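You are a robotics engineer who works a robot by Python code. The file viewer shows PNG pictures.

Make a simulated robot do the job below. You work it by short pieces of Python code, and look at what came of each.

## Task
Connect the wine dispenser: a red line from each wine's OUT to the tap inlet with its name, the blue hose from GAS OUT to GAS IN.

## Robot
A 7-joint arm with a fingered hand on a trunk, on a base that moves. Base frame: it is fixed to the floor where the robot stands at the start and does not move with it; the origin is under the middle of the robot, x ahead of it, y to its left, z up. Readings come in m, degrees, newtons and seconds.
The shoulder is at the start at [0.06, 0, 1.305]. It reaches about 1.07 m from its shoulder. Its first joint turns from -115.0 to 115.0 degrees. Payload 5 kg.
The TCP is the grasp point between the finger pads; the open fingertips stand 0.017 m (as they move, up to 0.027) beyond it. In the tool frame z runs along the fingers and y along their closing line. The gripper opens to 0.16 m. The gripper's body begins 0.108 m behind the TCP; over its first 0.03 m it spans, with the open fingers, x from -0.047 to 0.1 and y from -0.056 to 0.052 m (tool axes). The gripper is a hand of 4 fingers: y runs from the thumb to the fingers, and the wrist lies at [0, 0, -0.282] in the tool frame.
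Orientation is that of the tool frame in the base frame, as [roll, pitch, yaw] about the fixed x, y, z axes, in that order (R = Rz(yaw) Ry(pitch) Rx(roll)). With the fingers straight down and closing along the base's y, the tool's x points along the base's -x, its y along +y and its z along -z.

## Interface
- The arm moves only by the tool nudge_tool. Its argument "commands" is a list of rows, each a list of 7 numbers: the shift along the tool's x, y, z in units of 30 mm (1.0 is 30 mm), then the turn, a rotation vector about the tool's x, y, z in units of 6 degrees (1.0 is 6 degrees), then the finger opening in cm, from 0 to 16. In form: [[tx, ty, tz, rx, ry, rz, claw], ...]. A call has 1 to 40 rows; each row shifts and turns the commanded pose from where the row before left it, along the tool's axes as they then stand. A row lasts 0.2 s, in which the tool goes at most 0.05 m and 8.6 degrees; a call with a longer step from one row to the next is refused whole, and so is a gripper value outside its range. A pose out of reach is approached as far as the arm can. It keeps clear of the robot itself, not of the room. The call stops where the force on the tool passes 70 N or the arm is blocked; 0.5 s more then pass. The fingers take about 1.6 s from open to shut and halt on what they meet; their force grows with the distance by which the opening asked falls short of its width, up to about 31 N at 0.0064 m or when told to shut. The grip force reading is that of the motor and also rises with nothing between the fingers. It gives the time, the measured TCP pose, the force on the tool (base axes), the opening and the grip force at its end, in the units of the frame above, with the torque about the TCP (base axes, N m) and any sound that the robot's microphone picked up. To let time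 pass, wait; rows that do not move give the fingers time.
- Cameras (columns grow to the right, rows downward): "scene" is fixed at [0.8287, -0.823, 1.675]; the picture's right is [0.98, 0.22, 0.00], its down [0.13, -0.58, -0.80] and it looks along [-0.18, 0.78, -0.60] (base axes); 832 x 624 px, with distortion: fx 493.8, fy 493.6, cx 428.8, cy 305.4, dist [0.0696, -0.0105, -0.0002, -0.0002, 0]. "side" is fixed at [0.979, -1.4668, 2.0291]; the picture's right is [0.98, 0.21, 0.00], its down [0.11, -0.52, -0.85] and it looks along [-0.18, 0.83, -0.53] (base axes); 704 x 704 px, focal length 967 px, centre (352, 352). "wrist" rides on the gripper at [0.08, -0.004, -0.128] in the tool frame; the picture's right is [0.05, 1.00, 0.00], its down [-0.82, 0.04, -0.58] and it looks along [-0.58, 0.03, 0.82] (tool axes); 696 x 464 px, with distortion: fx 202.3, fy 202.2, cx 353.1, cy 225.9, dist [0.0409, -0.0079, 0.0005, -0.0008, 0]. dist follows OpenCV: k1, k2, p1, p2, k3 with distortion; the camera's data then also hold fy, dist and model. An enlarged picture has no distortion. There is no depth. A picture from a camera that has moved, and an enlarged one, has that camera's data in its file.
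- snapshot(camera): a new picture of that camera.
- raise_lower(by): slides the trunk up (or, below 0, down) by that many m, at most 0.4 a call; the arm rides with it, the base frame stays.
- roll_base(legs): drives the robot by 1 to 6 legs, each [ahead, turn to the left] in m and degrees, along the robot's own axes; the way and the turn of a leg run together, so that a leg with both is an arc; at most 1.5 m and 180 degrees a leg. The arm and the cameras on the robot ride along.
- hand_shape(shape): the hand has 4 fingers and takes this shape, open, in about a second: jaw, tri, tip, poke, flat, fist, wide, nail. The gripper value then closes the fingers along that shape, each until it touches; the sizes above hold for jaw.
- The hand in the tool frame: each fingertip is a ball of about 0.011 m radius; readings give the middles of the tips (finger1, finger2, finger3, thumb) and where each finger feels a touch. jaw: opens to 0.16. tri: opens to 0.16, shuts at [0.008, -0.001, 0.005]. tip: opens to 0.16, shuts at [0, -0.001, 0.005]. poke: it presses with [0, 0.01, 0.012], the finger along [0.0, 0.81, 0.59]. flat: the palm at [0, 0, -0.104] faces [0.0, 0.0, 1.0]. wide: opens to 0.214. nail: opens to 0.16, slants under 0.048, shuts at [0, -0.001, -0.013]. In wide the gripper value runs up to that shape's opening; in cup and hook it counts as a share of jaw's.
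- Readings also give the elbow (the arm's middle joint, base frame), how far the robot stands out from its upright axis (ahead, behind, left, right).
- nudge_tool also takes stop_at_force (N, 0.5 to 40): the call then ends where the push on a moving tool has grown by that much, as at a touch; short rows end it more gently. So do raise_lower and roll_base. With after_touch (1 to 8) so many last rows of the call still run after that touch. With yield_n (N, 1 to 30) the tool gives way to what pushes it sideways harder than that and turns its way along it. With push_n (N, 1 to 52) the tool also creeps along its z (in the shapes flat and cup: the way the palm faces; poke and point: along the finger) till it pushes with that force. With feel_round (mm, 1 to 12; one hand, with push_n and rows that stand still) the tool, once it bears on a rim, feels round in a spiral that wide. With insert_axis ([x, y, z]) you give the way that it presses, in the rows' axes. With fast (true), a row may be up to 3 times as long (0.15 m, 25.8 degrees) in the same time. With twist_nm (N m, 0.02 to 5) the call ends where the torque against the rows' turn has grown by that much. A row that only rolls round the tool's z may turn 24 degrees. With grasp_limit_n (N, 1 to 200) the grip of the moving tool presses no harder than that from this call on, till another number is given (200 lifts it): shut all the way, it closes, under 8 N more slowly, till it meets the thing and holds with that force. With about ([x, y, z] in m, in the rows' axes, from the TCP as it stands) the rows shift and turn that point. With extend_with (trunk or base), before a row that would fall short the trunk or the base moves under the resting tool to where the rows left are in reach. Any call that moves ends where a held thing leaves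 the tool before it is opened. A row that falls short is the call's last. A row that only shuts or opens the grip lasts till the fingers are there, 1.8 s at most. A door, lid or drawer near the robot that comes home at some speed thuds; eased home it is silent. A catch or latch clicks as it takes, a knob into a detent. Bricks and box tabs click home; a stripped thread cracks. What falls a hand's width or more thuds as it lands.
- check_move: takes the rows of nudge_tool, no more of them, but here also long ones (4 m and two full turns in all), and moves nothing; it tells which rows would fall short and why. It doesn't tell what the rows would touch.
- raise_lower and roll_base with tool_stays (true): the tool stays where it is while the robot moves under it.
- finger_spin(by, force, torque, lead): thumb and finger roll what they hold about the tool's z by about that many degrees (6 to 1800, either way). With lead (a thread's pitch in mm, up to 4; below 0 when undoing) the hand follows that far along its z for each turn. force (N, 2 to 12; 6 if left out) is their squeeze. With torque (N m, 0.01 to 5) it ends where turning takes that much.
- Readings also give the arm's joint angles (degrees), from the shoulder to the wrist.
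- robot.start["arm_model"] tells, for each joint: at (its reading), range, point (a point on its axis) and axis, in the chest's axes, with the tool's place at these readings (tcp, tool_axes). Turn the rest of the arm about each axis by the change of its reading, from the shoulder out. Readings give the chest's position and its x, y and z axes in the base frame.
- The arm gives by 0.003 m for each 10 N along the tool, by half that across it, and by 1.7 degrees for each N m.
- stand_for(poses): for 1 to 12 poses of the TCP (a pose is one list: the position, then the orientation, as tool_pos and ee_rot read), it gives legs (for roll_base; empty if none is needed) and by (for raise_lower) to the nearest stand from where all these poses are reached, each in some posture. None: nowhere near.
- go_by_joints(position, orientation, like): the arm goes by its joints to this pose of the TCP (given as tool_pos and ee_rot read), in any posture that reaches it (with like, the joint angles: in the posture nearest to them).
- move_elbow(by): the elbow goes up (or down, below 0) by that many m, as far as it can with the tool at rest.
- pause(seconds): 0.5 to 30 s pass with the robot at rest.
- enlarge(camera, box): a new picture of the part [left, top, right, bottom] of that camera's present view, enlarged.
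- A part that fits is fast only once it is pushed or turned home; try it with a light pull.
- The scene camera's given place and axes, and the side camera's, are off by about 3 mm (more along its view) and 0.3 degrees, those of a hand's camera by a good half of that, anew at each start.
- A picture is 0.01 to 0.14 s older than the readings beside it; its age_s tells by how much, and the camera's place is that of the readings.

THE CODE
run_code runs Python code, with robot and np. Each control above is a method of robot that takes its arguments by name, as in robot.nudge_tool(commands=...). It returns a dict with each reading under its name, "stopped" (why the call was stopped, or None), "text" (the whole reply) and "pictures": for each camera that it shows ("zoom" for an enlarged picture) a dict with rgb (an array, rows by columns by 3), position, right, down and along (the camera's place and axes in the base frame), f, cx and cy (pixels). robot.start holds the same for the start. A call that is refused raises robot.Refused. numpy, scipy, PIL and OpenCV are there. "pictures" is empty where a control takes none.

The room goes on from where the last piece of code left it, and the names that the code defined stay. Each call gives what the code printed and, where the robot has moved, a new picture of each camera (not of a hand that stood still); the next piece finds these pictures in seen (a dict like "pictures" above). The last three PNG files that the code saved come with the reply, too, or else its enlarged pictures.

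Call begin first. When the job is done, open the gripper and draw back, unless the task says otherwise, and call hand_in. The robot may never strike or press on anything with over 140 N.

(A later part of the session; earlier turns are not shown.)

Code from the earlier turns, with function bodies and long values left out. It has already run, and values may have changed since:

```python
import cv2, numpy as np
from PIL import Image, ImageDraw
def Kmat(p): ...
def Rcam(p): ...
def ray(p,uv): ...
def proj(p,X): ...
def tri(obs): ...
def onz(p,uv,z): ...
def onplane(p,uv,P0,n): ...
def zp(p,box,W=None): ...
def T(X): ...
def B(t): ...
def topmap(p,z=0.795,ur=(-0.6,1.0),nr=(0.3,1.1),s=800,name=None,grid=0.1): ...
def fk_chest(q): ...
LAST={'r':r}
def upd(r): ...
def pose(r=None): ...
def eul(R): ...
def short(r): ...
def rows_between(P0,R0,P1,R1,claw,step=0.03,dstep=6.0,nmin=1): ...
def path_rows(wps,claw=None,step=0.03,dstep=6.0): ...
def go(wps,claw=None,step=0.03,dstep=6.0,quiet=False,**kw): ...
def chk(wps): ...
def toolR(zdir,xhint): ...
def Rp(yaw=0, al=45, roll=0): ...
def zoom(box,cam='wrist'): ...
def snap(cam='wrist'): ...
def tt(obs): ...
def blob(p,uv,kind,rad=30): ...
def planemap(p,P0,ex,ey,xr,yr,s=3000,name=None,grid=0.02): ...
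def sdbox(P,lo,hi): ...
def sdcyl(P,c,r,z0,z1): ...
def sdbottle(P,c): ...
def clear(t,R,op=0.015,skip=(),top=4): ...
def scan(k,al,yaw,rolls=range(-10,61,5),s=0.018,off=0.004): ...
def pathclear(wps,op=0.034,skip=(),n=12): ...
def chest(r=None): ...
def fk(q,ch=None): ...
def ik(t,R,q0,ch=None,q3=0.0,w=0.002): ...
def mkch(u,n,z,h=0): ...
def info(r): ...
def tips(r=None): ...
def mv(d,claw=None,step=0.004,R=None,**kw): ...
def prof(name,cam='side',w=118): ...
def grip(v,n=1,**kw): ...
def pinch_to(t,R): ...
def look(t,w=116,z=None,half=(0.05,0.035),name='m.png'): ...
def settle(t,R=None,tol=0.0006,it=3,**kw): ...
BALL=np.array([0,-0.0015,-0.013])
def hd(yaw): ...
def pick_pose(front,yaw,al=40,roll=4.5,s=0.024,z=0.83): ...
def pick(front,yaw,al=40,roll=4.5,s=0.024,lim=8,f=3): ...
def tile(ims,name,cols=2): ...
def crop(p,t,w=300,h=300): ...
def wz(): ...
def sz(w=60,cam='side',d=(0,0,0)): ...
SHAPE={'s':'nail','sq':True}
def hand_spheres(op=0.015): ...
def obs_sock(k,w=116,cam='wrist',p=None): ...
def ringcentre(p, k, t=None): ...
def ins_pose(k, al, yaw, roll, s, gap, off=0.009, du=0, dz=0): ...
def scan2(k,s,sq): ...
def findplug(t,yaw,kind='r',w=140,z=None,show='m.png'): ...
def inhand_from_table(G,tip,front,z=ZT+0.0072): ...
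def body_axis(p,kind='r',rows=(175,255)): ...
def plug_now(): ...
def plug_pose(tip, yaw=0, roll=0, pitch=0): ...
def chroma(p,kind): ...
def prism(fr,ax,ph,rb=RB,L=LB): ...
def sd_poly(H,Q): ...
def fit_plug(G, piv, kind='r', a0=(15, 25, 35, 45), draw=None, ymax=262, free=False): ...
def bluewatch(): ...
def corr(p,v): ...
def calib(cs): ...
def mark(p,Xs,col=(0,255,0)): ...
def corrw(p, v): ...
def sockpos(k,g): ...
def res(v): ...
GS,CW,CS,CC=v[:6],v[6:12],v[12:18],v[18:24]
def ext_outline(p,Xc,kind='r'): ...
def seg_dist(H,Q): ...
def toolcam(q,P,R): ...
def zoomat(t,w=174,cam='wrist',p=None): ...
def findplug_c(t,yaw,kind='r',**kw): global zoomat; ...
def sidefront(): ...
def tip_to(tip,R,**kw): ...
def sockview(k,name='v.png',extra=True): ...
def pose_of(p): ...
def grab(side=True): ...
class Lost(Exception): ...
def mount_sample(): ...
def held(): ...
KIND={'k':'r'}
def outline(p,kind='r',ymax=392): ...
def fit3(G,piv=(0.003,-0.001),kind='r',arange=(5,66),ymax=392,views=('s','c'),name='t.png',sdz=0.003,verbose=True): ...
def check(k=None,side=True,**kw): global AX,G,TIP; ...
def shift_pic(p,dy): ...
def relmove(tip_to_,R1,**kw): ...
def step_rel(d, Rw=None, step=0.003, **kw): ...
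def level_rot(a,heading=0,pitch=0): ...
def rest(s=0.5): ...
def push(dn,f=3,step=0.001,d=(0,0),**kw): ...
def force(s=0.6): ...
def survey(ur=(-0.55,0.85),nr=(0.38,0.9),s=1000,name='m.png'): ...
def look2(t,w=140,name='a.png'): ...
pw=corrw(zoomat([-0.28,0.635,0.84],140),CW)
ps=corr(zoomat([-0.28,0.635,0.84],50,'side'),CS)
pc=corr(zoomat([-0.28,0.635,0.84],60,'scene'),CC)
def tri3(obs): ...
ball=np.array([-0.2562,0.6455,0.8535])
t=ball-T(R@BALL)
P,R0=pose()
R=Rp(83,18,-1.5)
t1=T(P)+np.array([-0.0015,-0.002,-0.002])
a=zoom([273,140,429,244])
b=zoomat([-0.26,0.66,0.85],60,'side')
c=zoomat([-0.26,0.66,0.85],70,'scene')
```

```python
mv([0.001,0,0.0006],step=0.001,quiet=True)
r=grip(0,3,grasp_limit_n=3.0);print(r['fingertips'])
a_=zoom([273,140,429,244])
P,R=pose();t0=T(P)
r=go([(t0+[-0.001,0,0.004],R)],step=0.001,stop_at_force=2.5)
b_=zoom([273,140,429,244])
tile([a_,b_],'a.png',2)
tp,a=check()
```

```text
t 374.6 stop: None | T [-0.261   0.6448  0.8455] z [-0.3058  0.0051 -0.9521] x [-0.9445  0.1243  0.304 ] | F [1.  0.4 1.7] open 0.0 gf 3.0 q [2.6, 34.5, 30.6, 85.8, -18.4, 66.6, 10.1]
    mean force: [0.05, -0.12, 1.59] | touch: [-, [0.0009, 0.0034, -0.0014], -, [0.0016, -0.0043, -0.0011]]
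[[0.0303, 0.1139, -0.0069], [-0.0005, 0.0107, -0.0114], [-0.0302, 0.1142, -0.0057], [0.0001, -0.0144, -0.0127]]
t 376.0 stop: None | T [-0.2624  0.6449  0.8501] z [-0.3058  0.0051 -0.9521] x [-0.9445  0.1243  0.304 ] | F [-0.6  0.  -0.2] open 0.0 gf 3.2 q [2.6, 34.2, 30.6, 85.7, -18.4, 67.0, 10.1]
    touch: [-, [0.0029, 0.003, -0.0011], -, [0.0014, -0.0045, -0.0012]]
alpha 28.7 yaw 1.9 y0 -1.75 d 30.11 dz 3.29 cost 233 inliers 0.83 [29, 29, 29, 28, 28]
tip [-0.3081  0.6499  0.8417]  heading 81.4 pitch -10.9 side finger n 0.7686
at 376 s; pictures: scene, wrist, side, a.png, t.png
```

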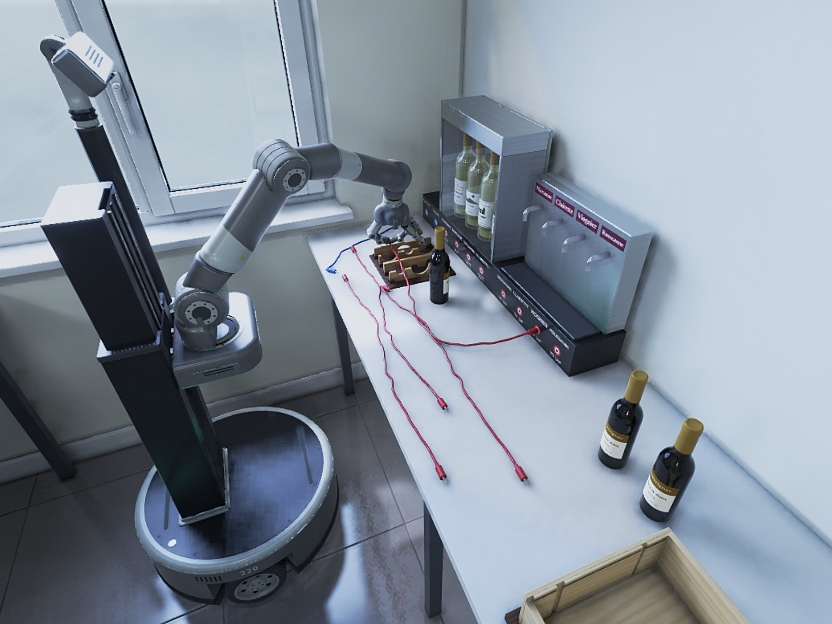

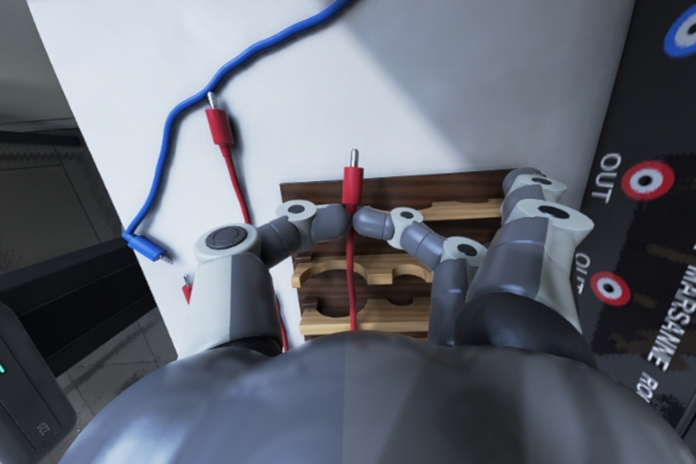

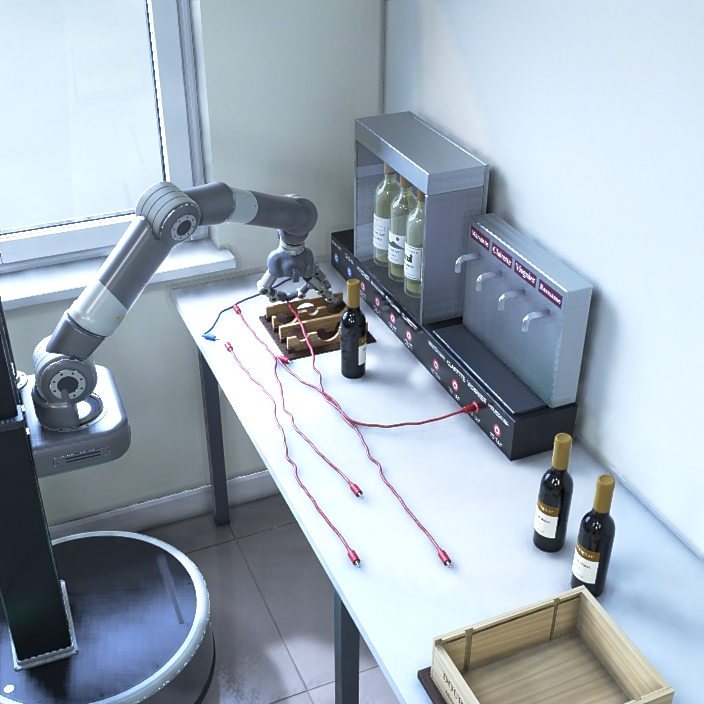

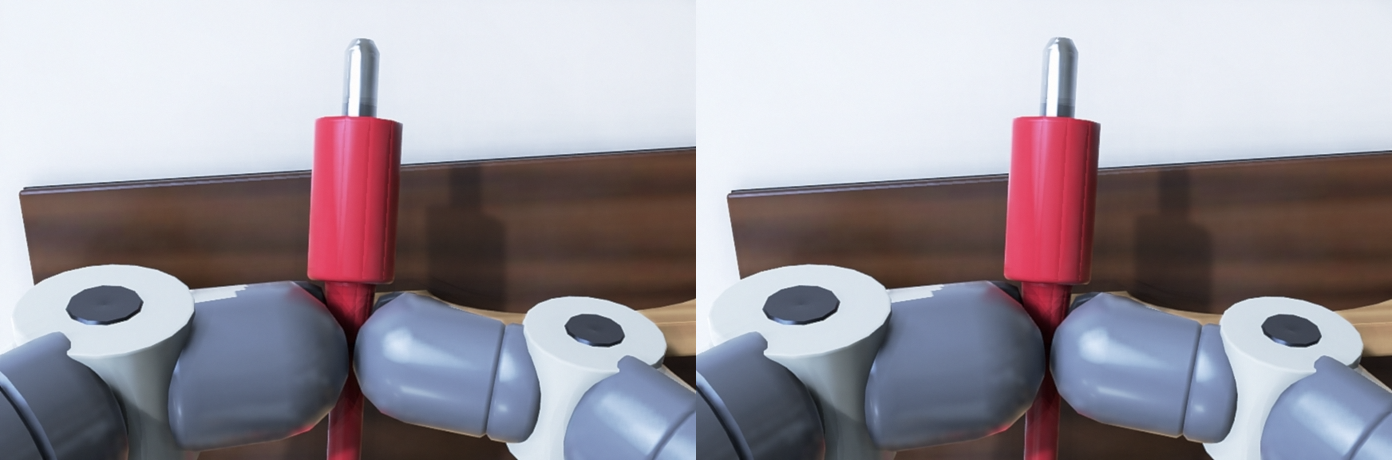

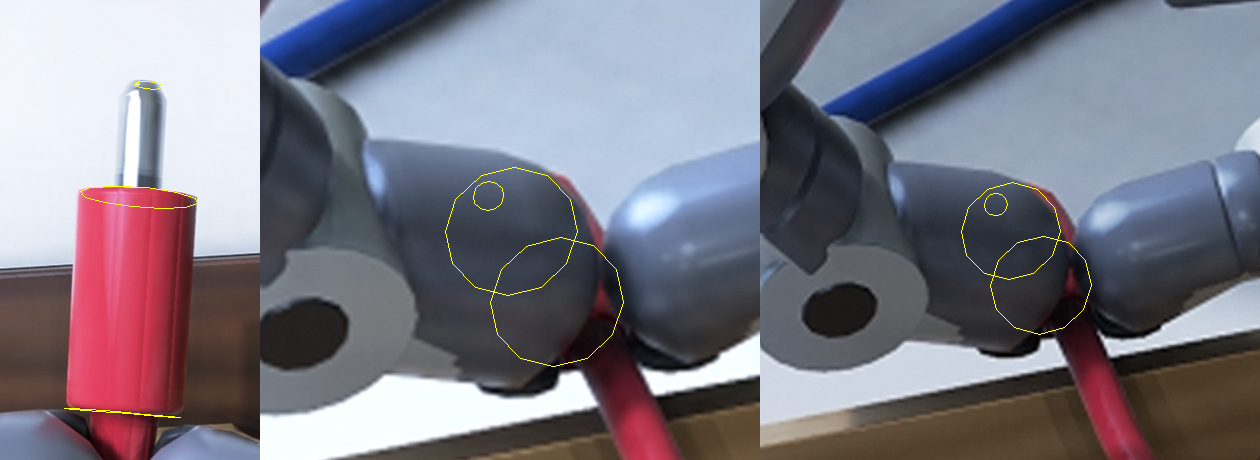

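```python
def touch():
    t=[l for l in LAST['r']['text'].split('\n') if l.startswith('touch')];return t[0] if t else None
REF={}
def creep(tag=''):
    # compare the plug's outline in the wrist view with the reference
    p=wz();c=chroma(p,KIND['k']);m=(c>0.2).astype(np.uint8)
    o=cv2.morphologyEx(m,cv2.MORPH_OPEN,cv2.getStructuringElement(cv2.MORPH_ELLIPSE,(71,71)))
    n_,lab,st,cen=cv2.connectedComponentsWithStats(o)
    if n_<2: raise Lost('plug not seen')
    i=1+np.argmin(np.linalg.norm(cen[1:]-[350,280],axis=1));x,y,w,h,ar=st[i]
    if np.linalg.norm(cen[i]-[350,280])>110: raise Lost('plug not seen')
    r=LAST['r'];print('  ',tag,'body top %d bottom %d cx %.0f width %d'%(y,y+h,cen[i][0],w),'F',T(r['ft_force']).round(1),'gf',r['gripper_force'],touch())
    return p
def carry(wps,f=2.5,step=0.005,dstep=1.5):
    for w in wps:
        r=go([w],step=step,dstep=dstep,quiet=True,stop_at_force=f)
        creep(str(T(pose()[0]).round(3)))
        if r['stopped']: return False
    return True
creep()
wps=[([-0.262,0.645,0.865],Rp(83,24,4)),([-0.262,0.648,0.885],Rp(82,36,12))]
pathclear(wps,0.0)
carry(wps)
r=grip(0,3,grasp_limit_n=6);SHAPE['sq']=True;print(r['fingertips']);creep()
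look2([-0.12,0.65,0.85],130,'b.png')
```

```text
body top 187 bottom 444 cx 358 width 126 F [-0.6  0.  -0.2] gf 3.2 touch: [-, [0.0029, 0.003, -0.0011], -, [0.0014, -0.0045, -0.0012]]
clear [(-0.1, 'board2', 'f3'), (21.4, 'board2', 'f3')]
   [-0.262  0.645  0.864] body top 220 bottom 406 cx 339 width 109 F [-0.2 -0.1 -1.2] gf 2.7 None
Traceback (most recent call last):
  File "code90", line 23, in <module>
    carry(wps)
    ~~~~~^^^^^
  File "code90", line 17, in carry
    creep(str(T(pose()[0]).round(3)))
    ~~~~~^^^^^^^^^^^^^^^^^^^^^^^^^^^^
  File "code90", line 9, in creep
    if n_<2: raise Lost('plug not seen')
             ^^^^^^^^^^^^^^^^^^^^^^^^^^^
Lost: plug not seen
at 380 s; pictures: scene, wrist, side, 574_zoom.png, 576_zoom.png, 578_zoom.png
```

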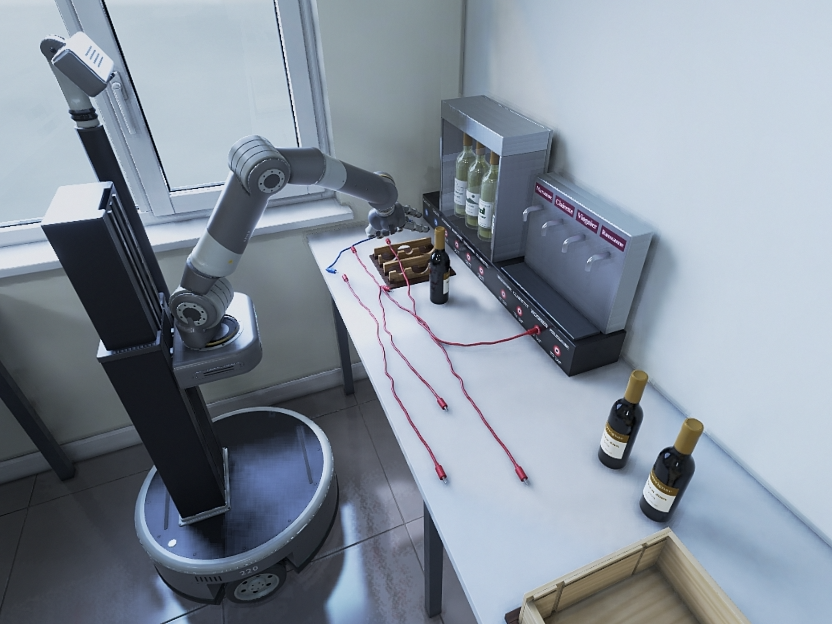

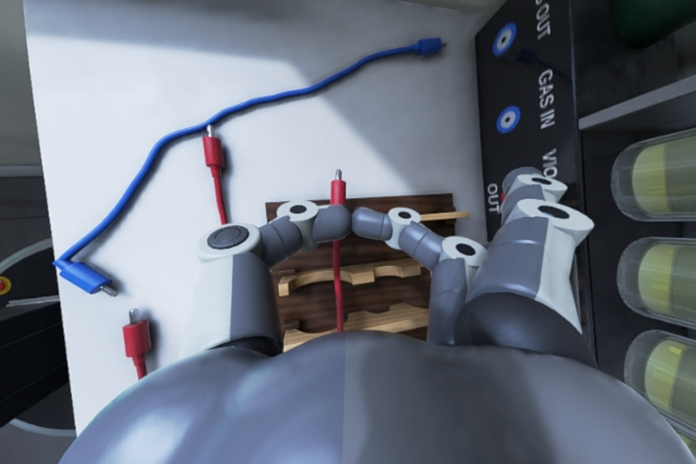

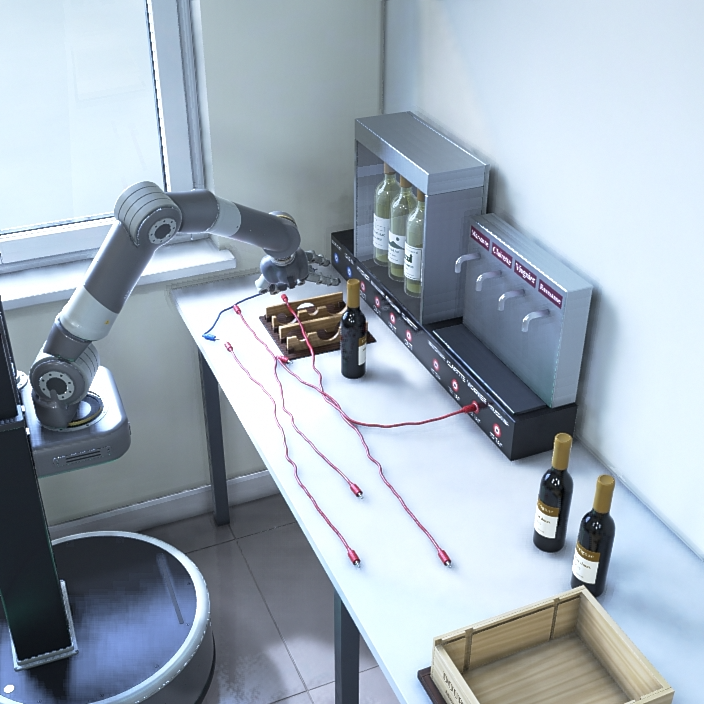

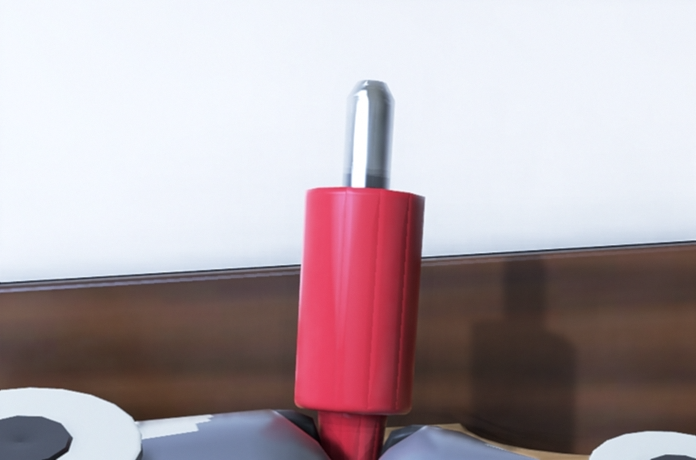

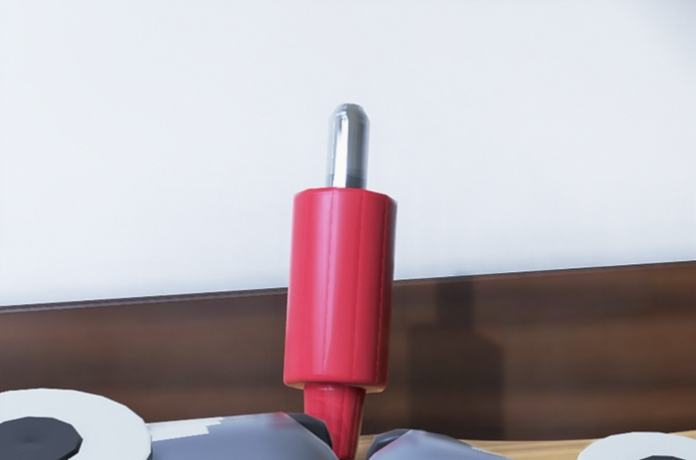

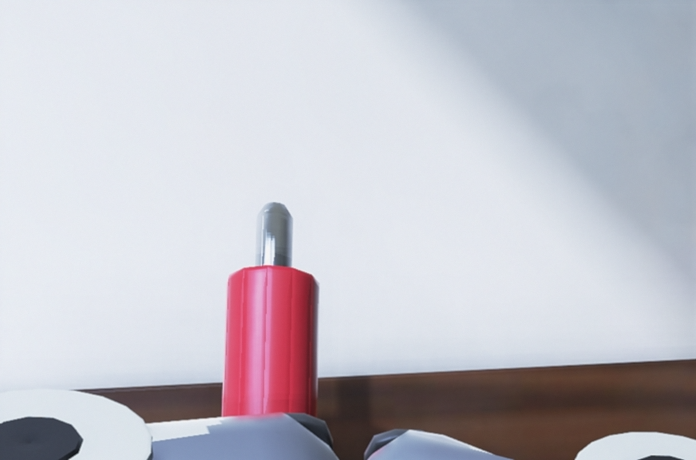

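```python
grip(1.6,2)
R=Rp(83,6,3);ball=np.array([-0.2595,0.6445,0.8555]);t=ball-T(R@BALL)
print(clear(t,R,0.014,top=6))
go([(t+[0,0,0.02],R)],step=0.008,dstep=3,quiet=True)
settle(t+[0,0,0.010],R,step=0.003,stop_at_force=2)
print(tips())
pw=corrw(zoom([273,140,429,244]),CW)
ps=corr(zoomat([-0.265,0.65,0.85],50,'side'),CS);pc=corr(zoomat([-0.265,0.65,0.85],60,'scene'),CC)
Image.fromarray(pw['rgb']).save('a.png');tile([ps,pc],'b.png',2)
```

```text
t 381.4 stop: None | T [-0.2635  0.6503  0.8845] z [-0.5544  0.2497 -0.7939] x [-0.8211 -0.0086  0.5707] | F [0.7 0.8 0. ] open 0.0149 gf 0.1 q [22.8, 27.2, 45.9, 103.2, 7.0, 39.1, -4.5]
    mean force: [0.06, 0.02, 0.11]
[(1.5, 'board1', 'f2'), (8.0, 'board2', 'f3'), (38.2, 'plate', 'thumb'), (45.2, 'table', 'thumb'), (52.9, 'board3', 'f3'), (73.7, 'panel', 'f1')]
t 386.3 stop: None | T [-0.2604  0.6473  0.8537] z [-0.1029  0.063  -0.9927] x [-0.9872  0.116   0.1097] | F [ 0.2  0.1 -0.2] open 0.015 gf 0.1 q [-7.7, 33.0, 23.9, 83.0, -30.2, 71.4, 17.6]
[[-0.2737  0.7713  0.8748]
 [-0.2567  0.6645  0.8668]
 [-0.2139  0.7657  0.871 ]
 [-0.2618  0.6267  0.8668]]
at 386 s; pictures: scene, wrist, side, a.png, b.png
```

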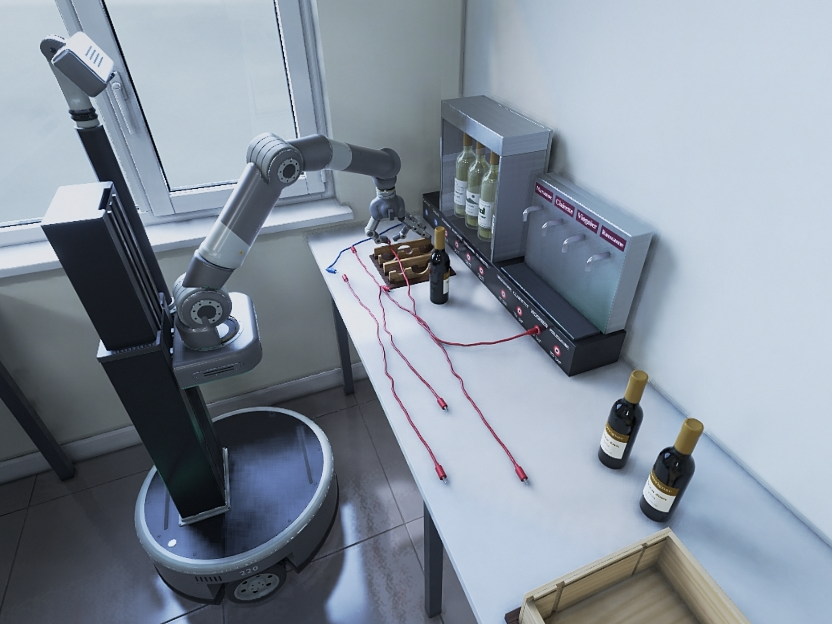

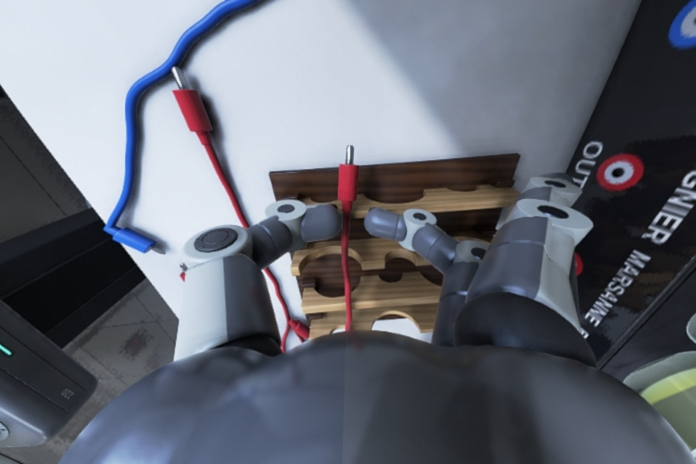

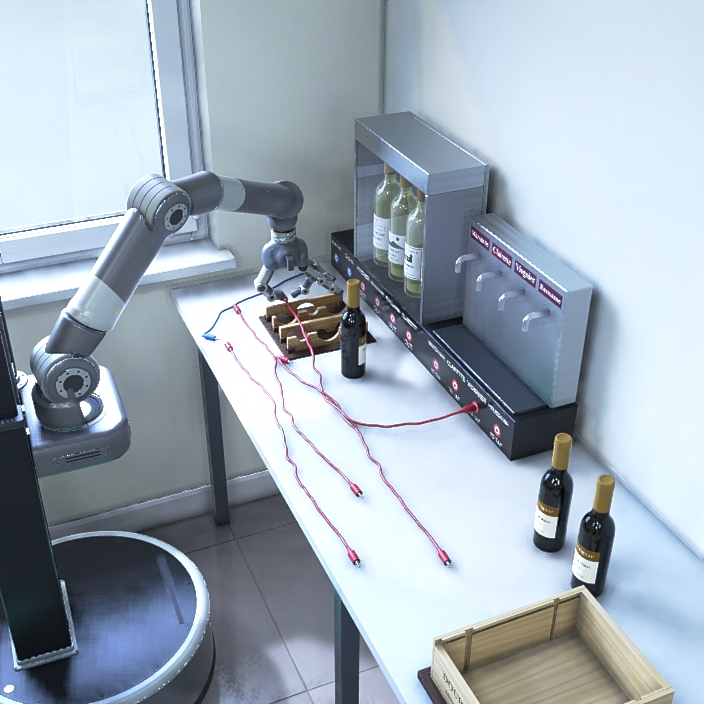

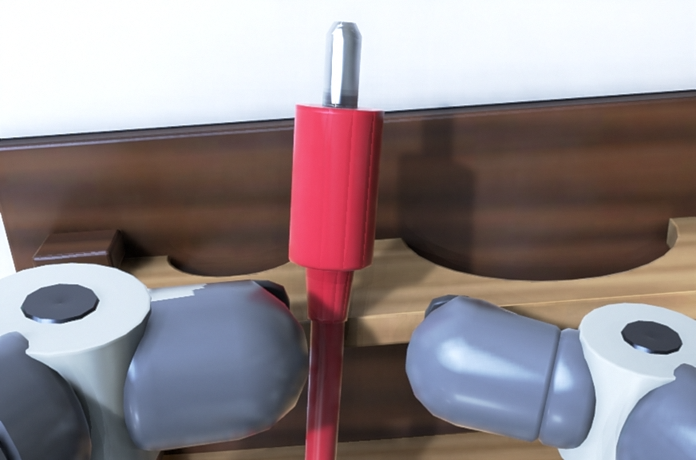

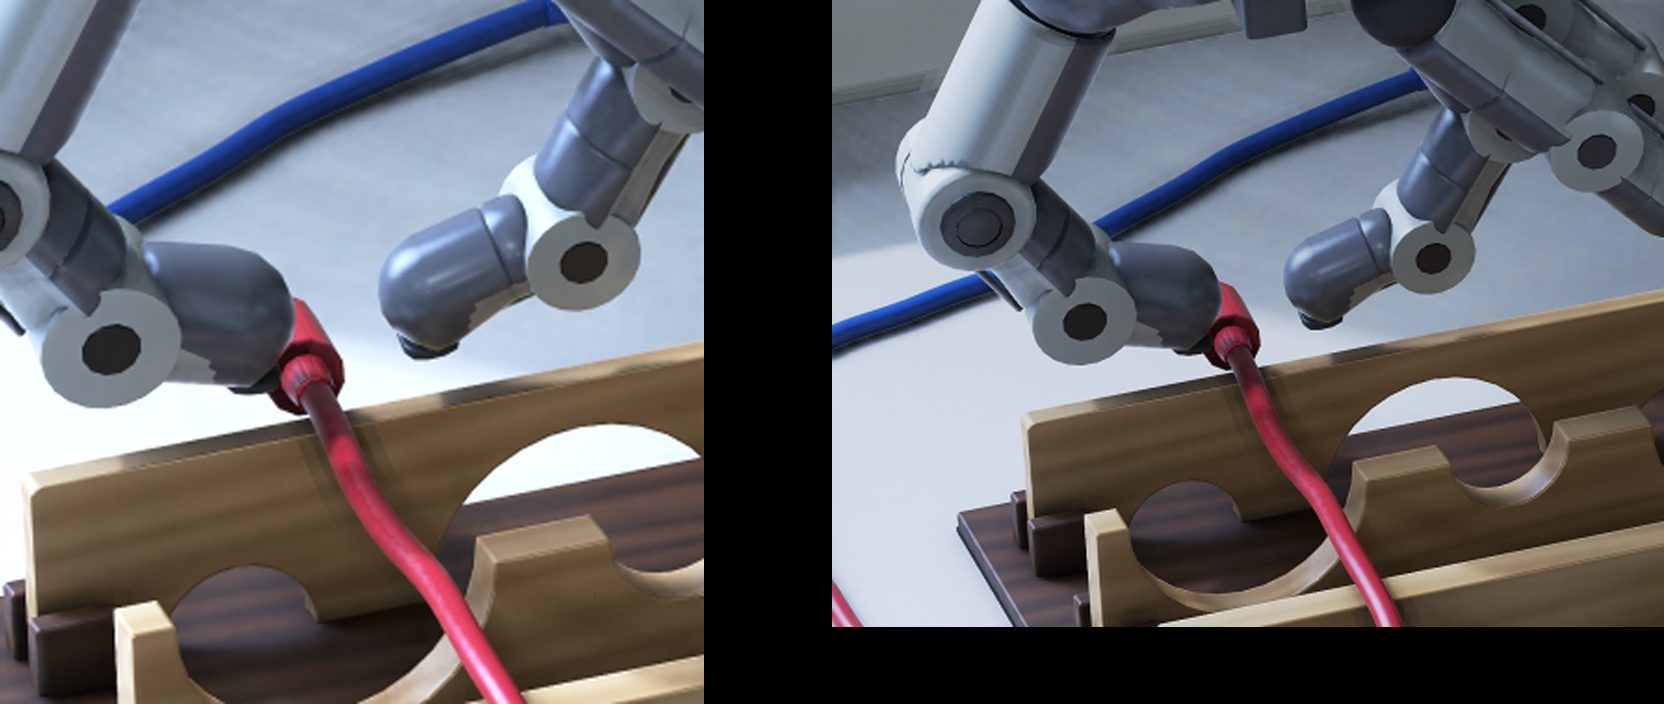

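```python
P,R=pose()
go([(T(P)+np.array([0.001,-0.003,-0.002]),R)],claw=1.2,step=0.002,dstep=1,stop_at_force=2,quiet=True)
r=mv([0,0,-0.012],step=0.001,stop_at_force=1.5)
print(tips());force()
def three(t=None,name='b.png',w=50):
    P,R=pose();t=T(P) if t is None else t
    a=zoom([273,140,429,244]);b=zoomat(t,w,'side');c=zoomat(t,int(w*1.2),'scene')
    tile([Image.fromarray(a['rgb']).crop((100,0,600,464)),Image.fromarray(b['rgb']).resize((500,500)),Image.fromarray(c['rgb']).crop((103,0,729,626)).resize((500,500))],name,3)
three()
```

```text
t 389.5 stop: stopped in row 9: the force on the tool changed by as much as was asked; the commanded pose now lies on the row's line, as far along as the tool got | T [-0.2607  0.644   0.8452] z [-0.1012  0.0628 -0.9929] x [-0.9874  0.116   0.108 ] | F [-0.5  0.2  0.2] open 0.0117 gf 0.1 q [-7.6, 33.0, 23.9, 84.5, -29.7, 69.8, 18.4]
    touch: [-, -, -, [-0.0081, -0.0103, -0.0022]] | stopped in row 9: the force on the tool changed by as much as was asked; the commanded pose now lies on the row's line, as far along as the tool got
[[-0.2739  0.7674  0.8677]
 [-0.2578  0.6593  0.8574]
 [-0.2138  0.7637  0.8629]
 [-0.2613  0.6249  0.8581]]
   at [-0.2607  0.6441  0.8452] mean F [ 0.5 -0.3  0.2] torque [0.01 0.01 0.  ] gf 0.0 []
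at 390 s; pictures: scene, wrist, side, b.png
```

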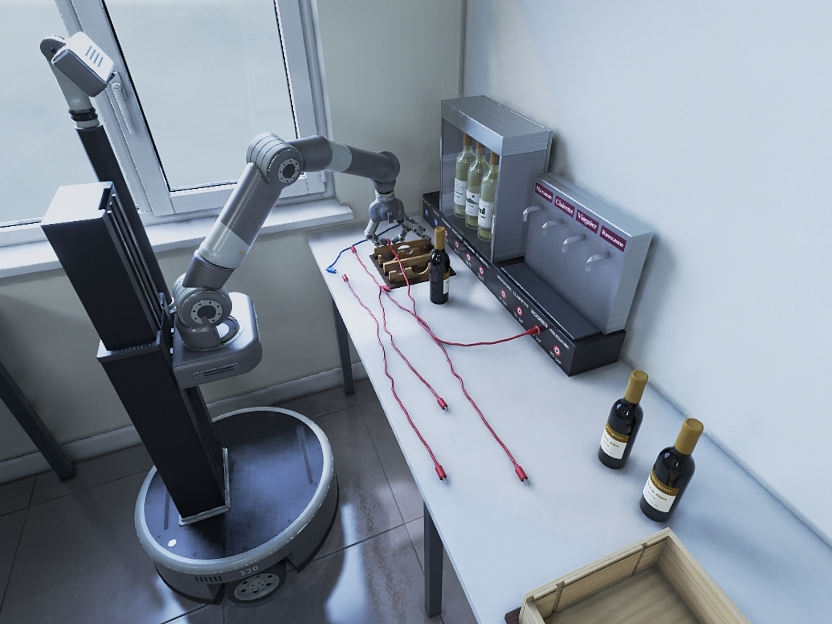

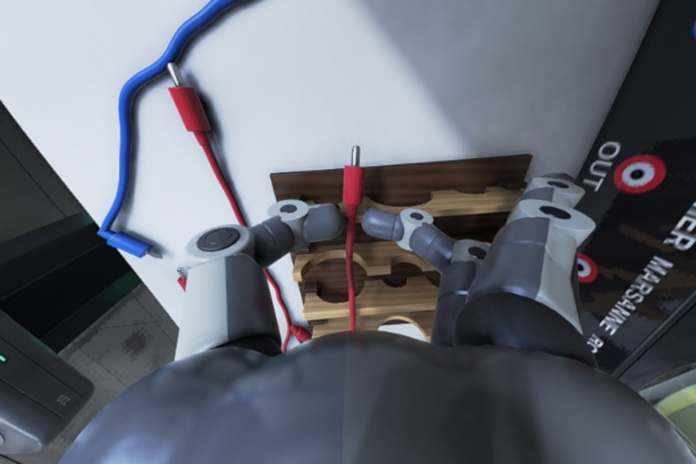

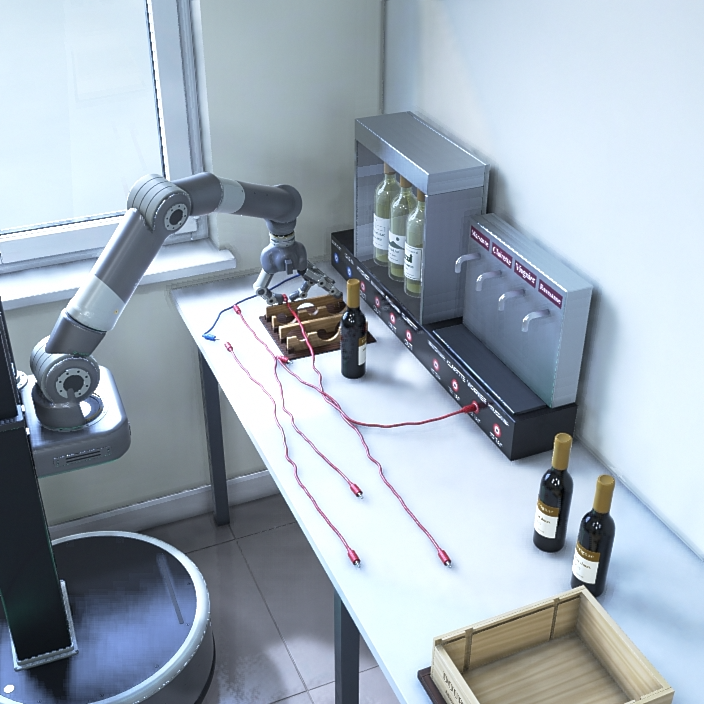

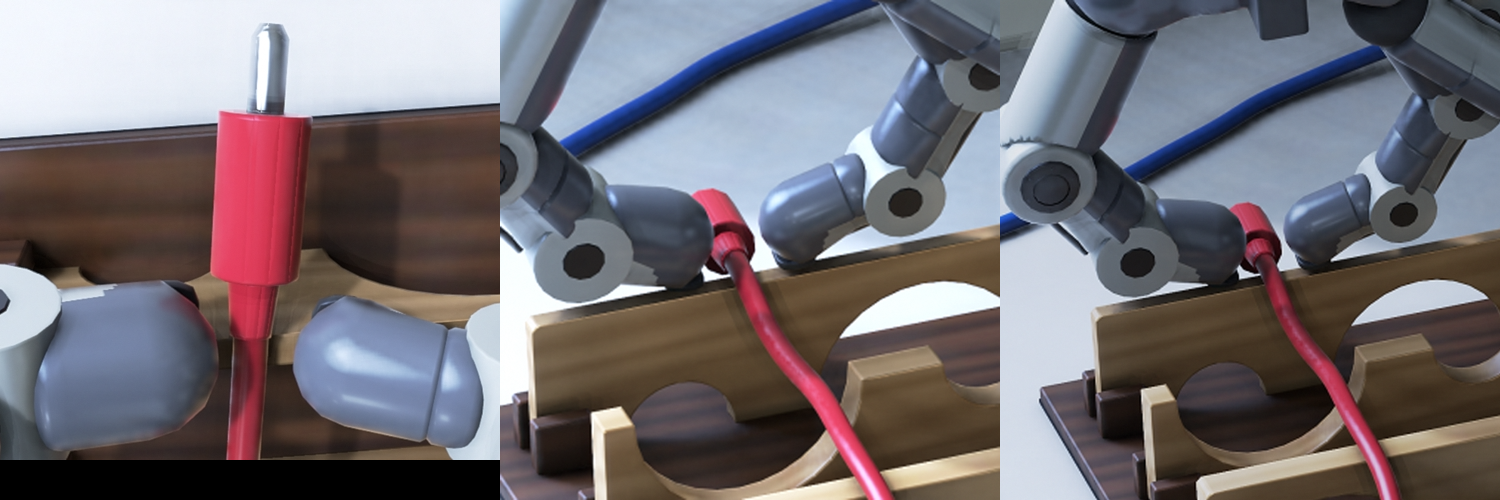

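```python
mv([0,0,0.0005],step=0.001,quiet=True)
r=grip(0,3,grasp_limit_n=3.0);print(r['fingertips'])
three(name='a.png')
P,R=pose();t0=T(P)
r=go([(t0+hd(83)*0.022+[0,0,0.0015],Rp(83,6,4.5))],step=0.002,stop_at_force=2.5)
print(tips());force()
three(name='b.png')
```

```text
t 391.9 stop: None | T [-0.2607  0.6439  0.8453] z [-0.1012  0.0628 -0.9929] x [-0.9874  0.116   0.108 ] | F [0.5 0.4 0.5] open 0.0002 gf 2.8 q [-7.6, 32.9, 23.9, 84.5, -29.7, 69.8, 18.4]
    mean force: [0.19, -0.09, 0.44] | touch: [-, [0.0066, 0.0031, -0.0014], -, [0.0038, -0.0062, -0.0009]]
[[0.0297, 0.1168, -0.0079], [0.0004, 0.0094, -0.011], [-0.0302, 0.114, -0.0062], [0.0012, -0.0148, -0.014]]
t 394.8 stop: None | T [-0.2825  0.6468  0.8475] z [-0.0914  0.0876 -0.9919] x [-0.9885  0.1126  0.1011] | F [ 0.5  0.7 -0.2] open 0.0 gf 3.2 q [-10.5, 33.6, 23.2, 82.9, -31.2, 69.6, 21.1]
    touch: [-, [0.0057, 0.0031, -0.0011], -, [0.0071, -0.0064, -0.0005]]
[[-0.2978  0.7597  0.8624]
 [-0.2808  0.6552  0.8592]
 [-0.2381  0.7565  0.8577]
 [-0.2829  0.6312  0.8597]]
   at [-0.2825  0.6471  0.8474] mean F [ 0.4  0.1 -0.6] torque [-0.02  0.02  0.04] gf 3.6 ['touch: [-, [0.0063, 0.003, -0.0008], -, [0.0068, -0.0063, -0.0011]]']
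at 395 s; pictures: scene, wrist, side, a.png, b.png
```

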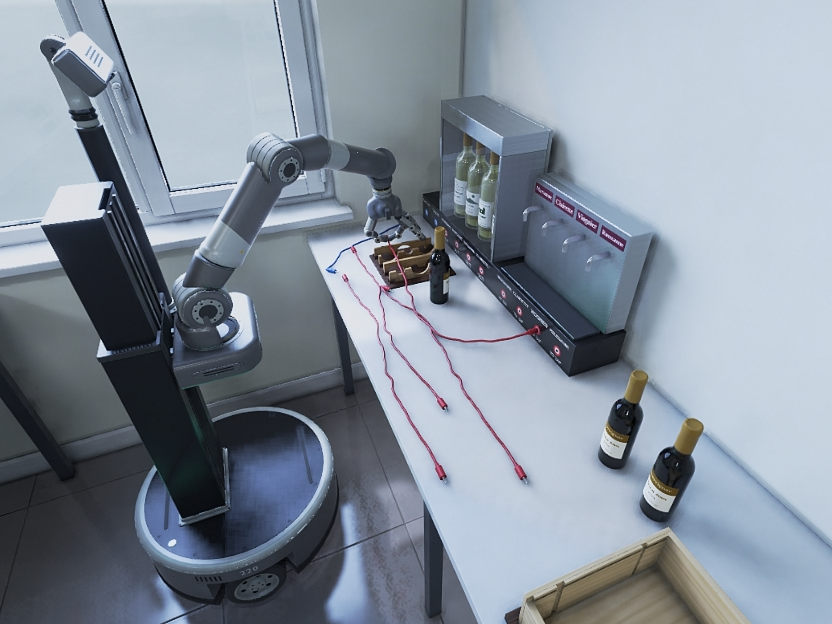

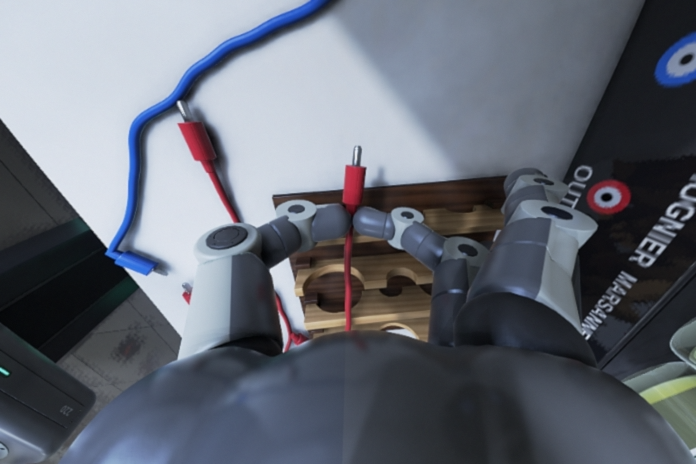

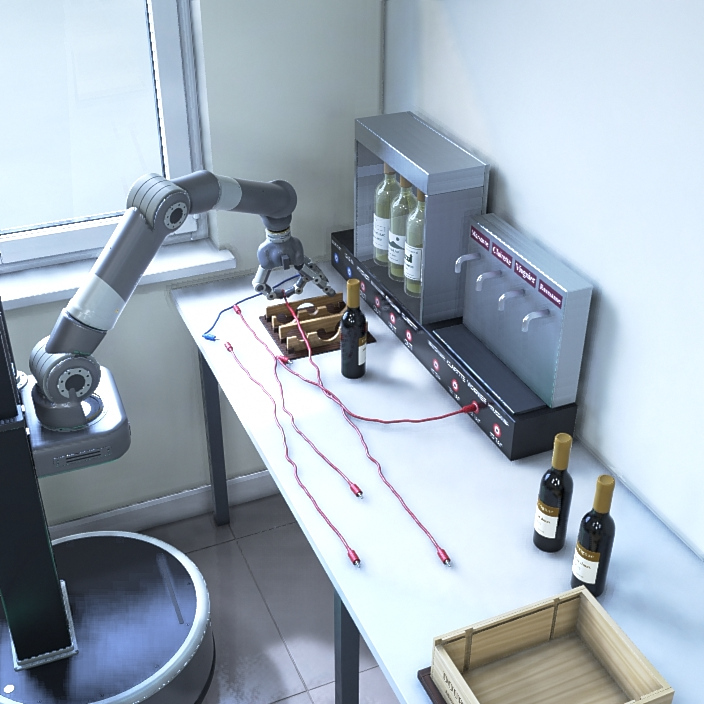

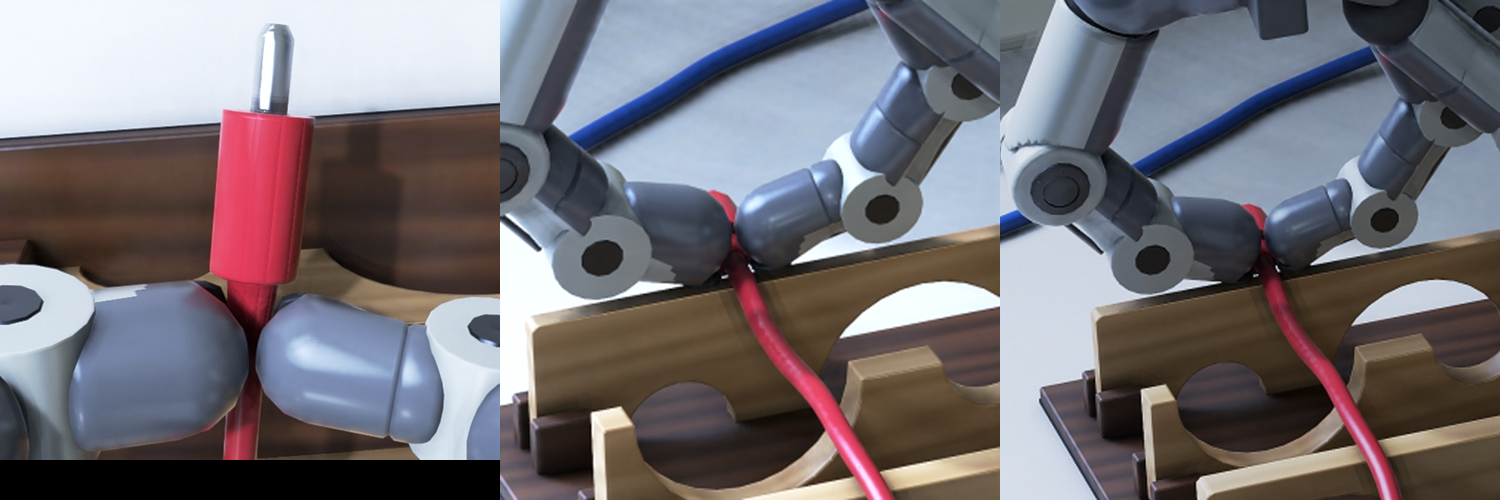

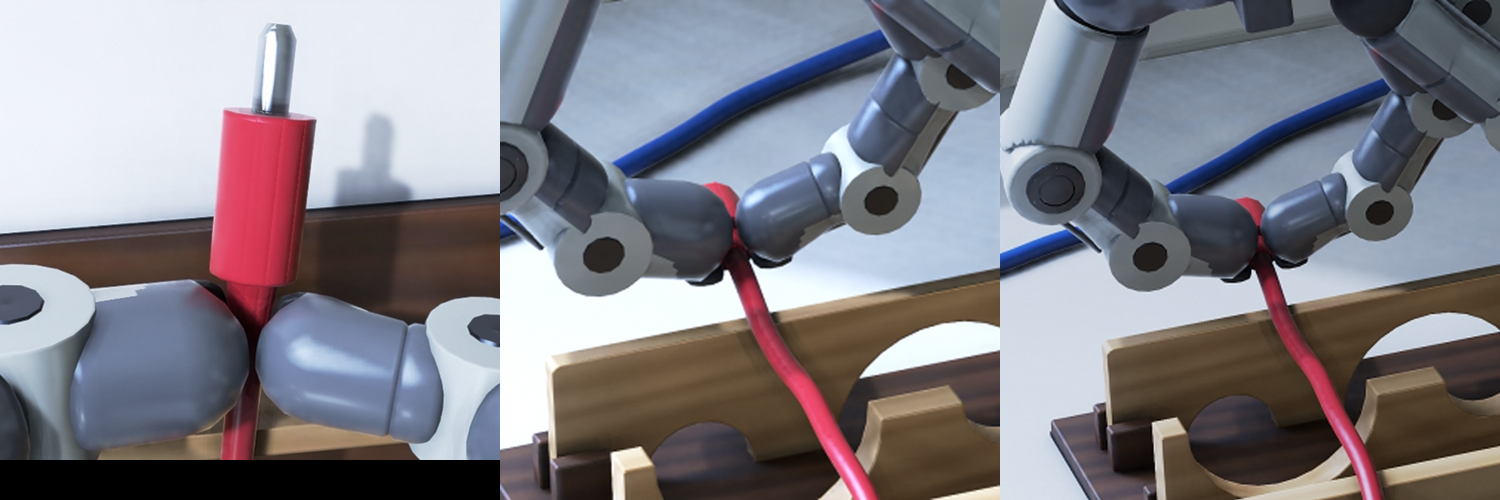

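```python
r=grip(1.6,3)
P,R=pose();t0=T(P)
go([(t0+[0,0,0.015],Rp(83,15,5))],step=0.003,dstep=2)
pw=corrw(zoom([273,140,429,244]),CW)
ps=corr(zoomat([-0.285,0.65,0.845],50,'side'),CS);pc=corr(zoomat([-0.285,0.65,0.845],60,'scene'),CC)
Image.fromarray(pw['rgb']).save('a.png');Image.fromarray(ps['rgb']).save('b.png');Image.fromarray(pc['rgb']).save('c.png')
```

```text
t 397.0 stop: None | T [-0.2826  0.647   0.8474] z [-0.0914  0.0876 -0.9919] x [-0.9885  0.1126  0.1011] | F [ 0.8 -0.2 -0.1] open 0.0144 gf 0.1 q [-10.5, 33.6, 23.2, 82.9, -31.2, 69.6, 21.1]
    mean force: [0.15, -0.14, -0.1]
t 398.7 stop: None | T [-0.2814  0.6465  0.8624] z [-0.2475  0.1197 -0.9615] x [-0.9616  0.0909  0.2588] | F [-0.8 -0.1  0.8] open 0.0147 gf 0.1 q [-2.6, 30.2, 28.1, 88.6, -20.9, 60.6, 16.7]
at 399 s; pictures: scene, wrist, side, a.png, b.png, c.png
```

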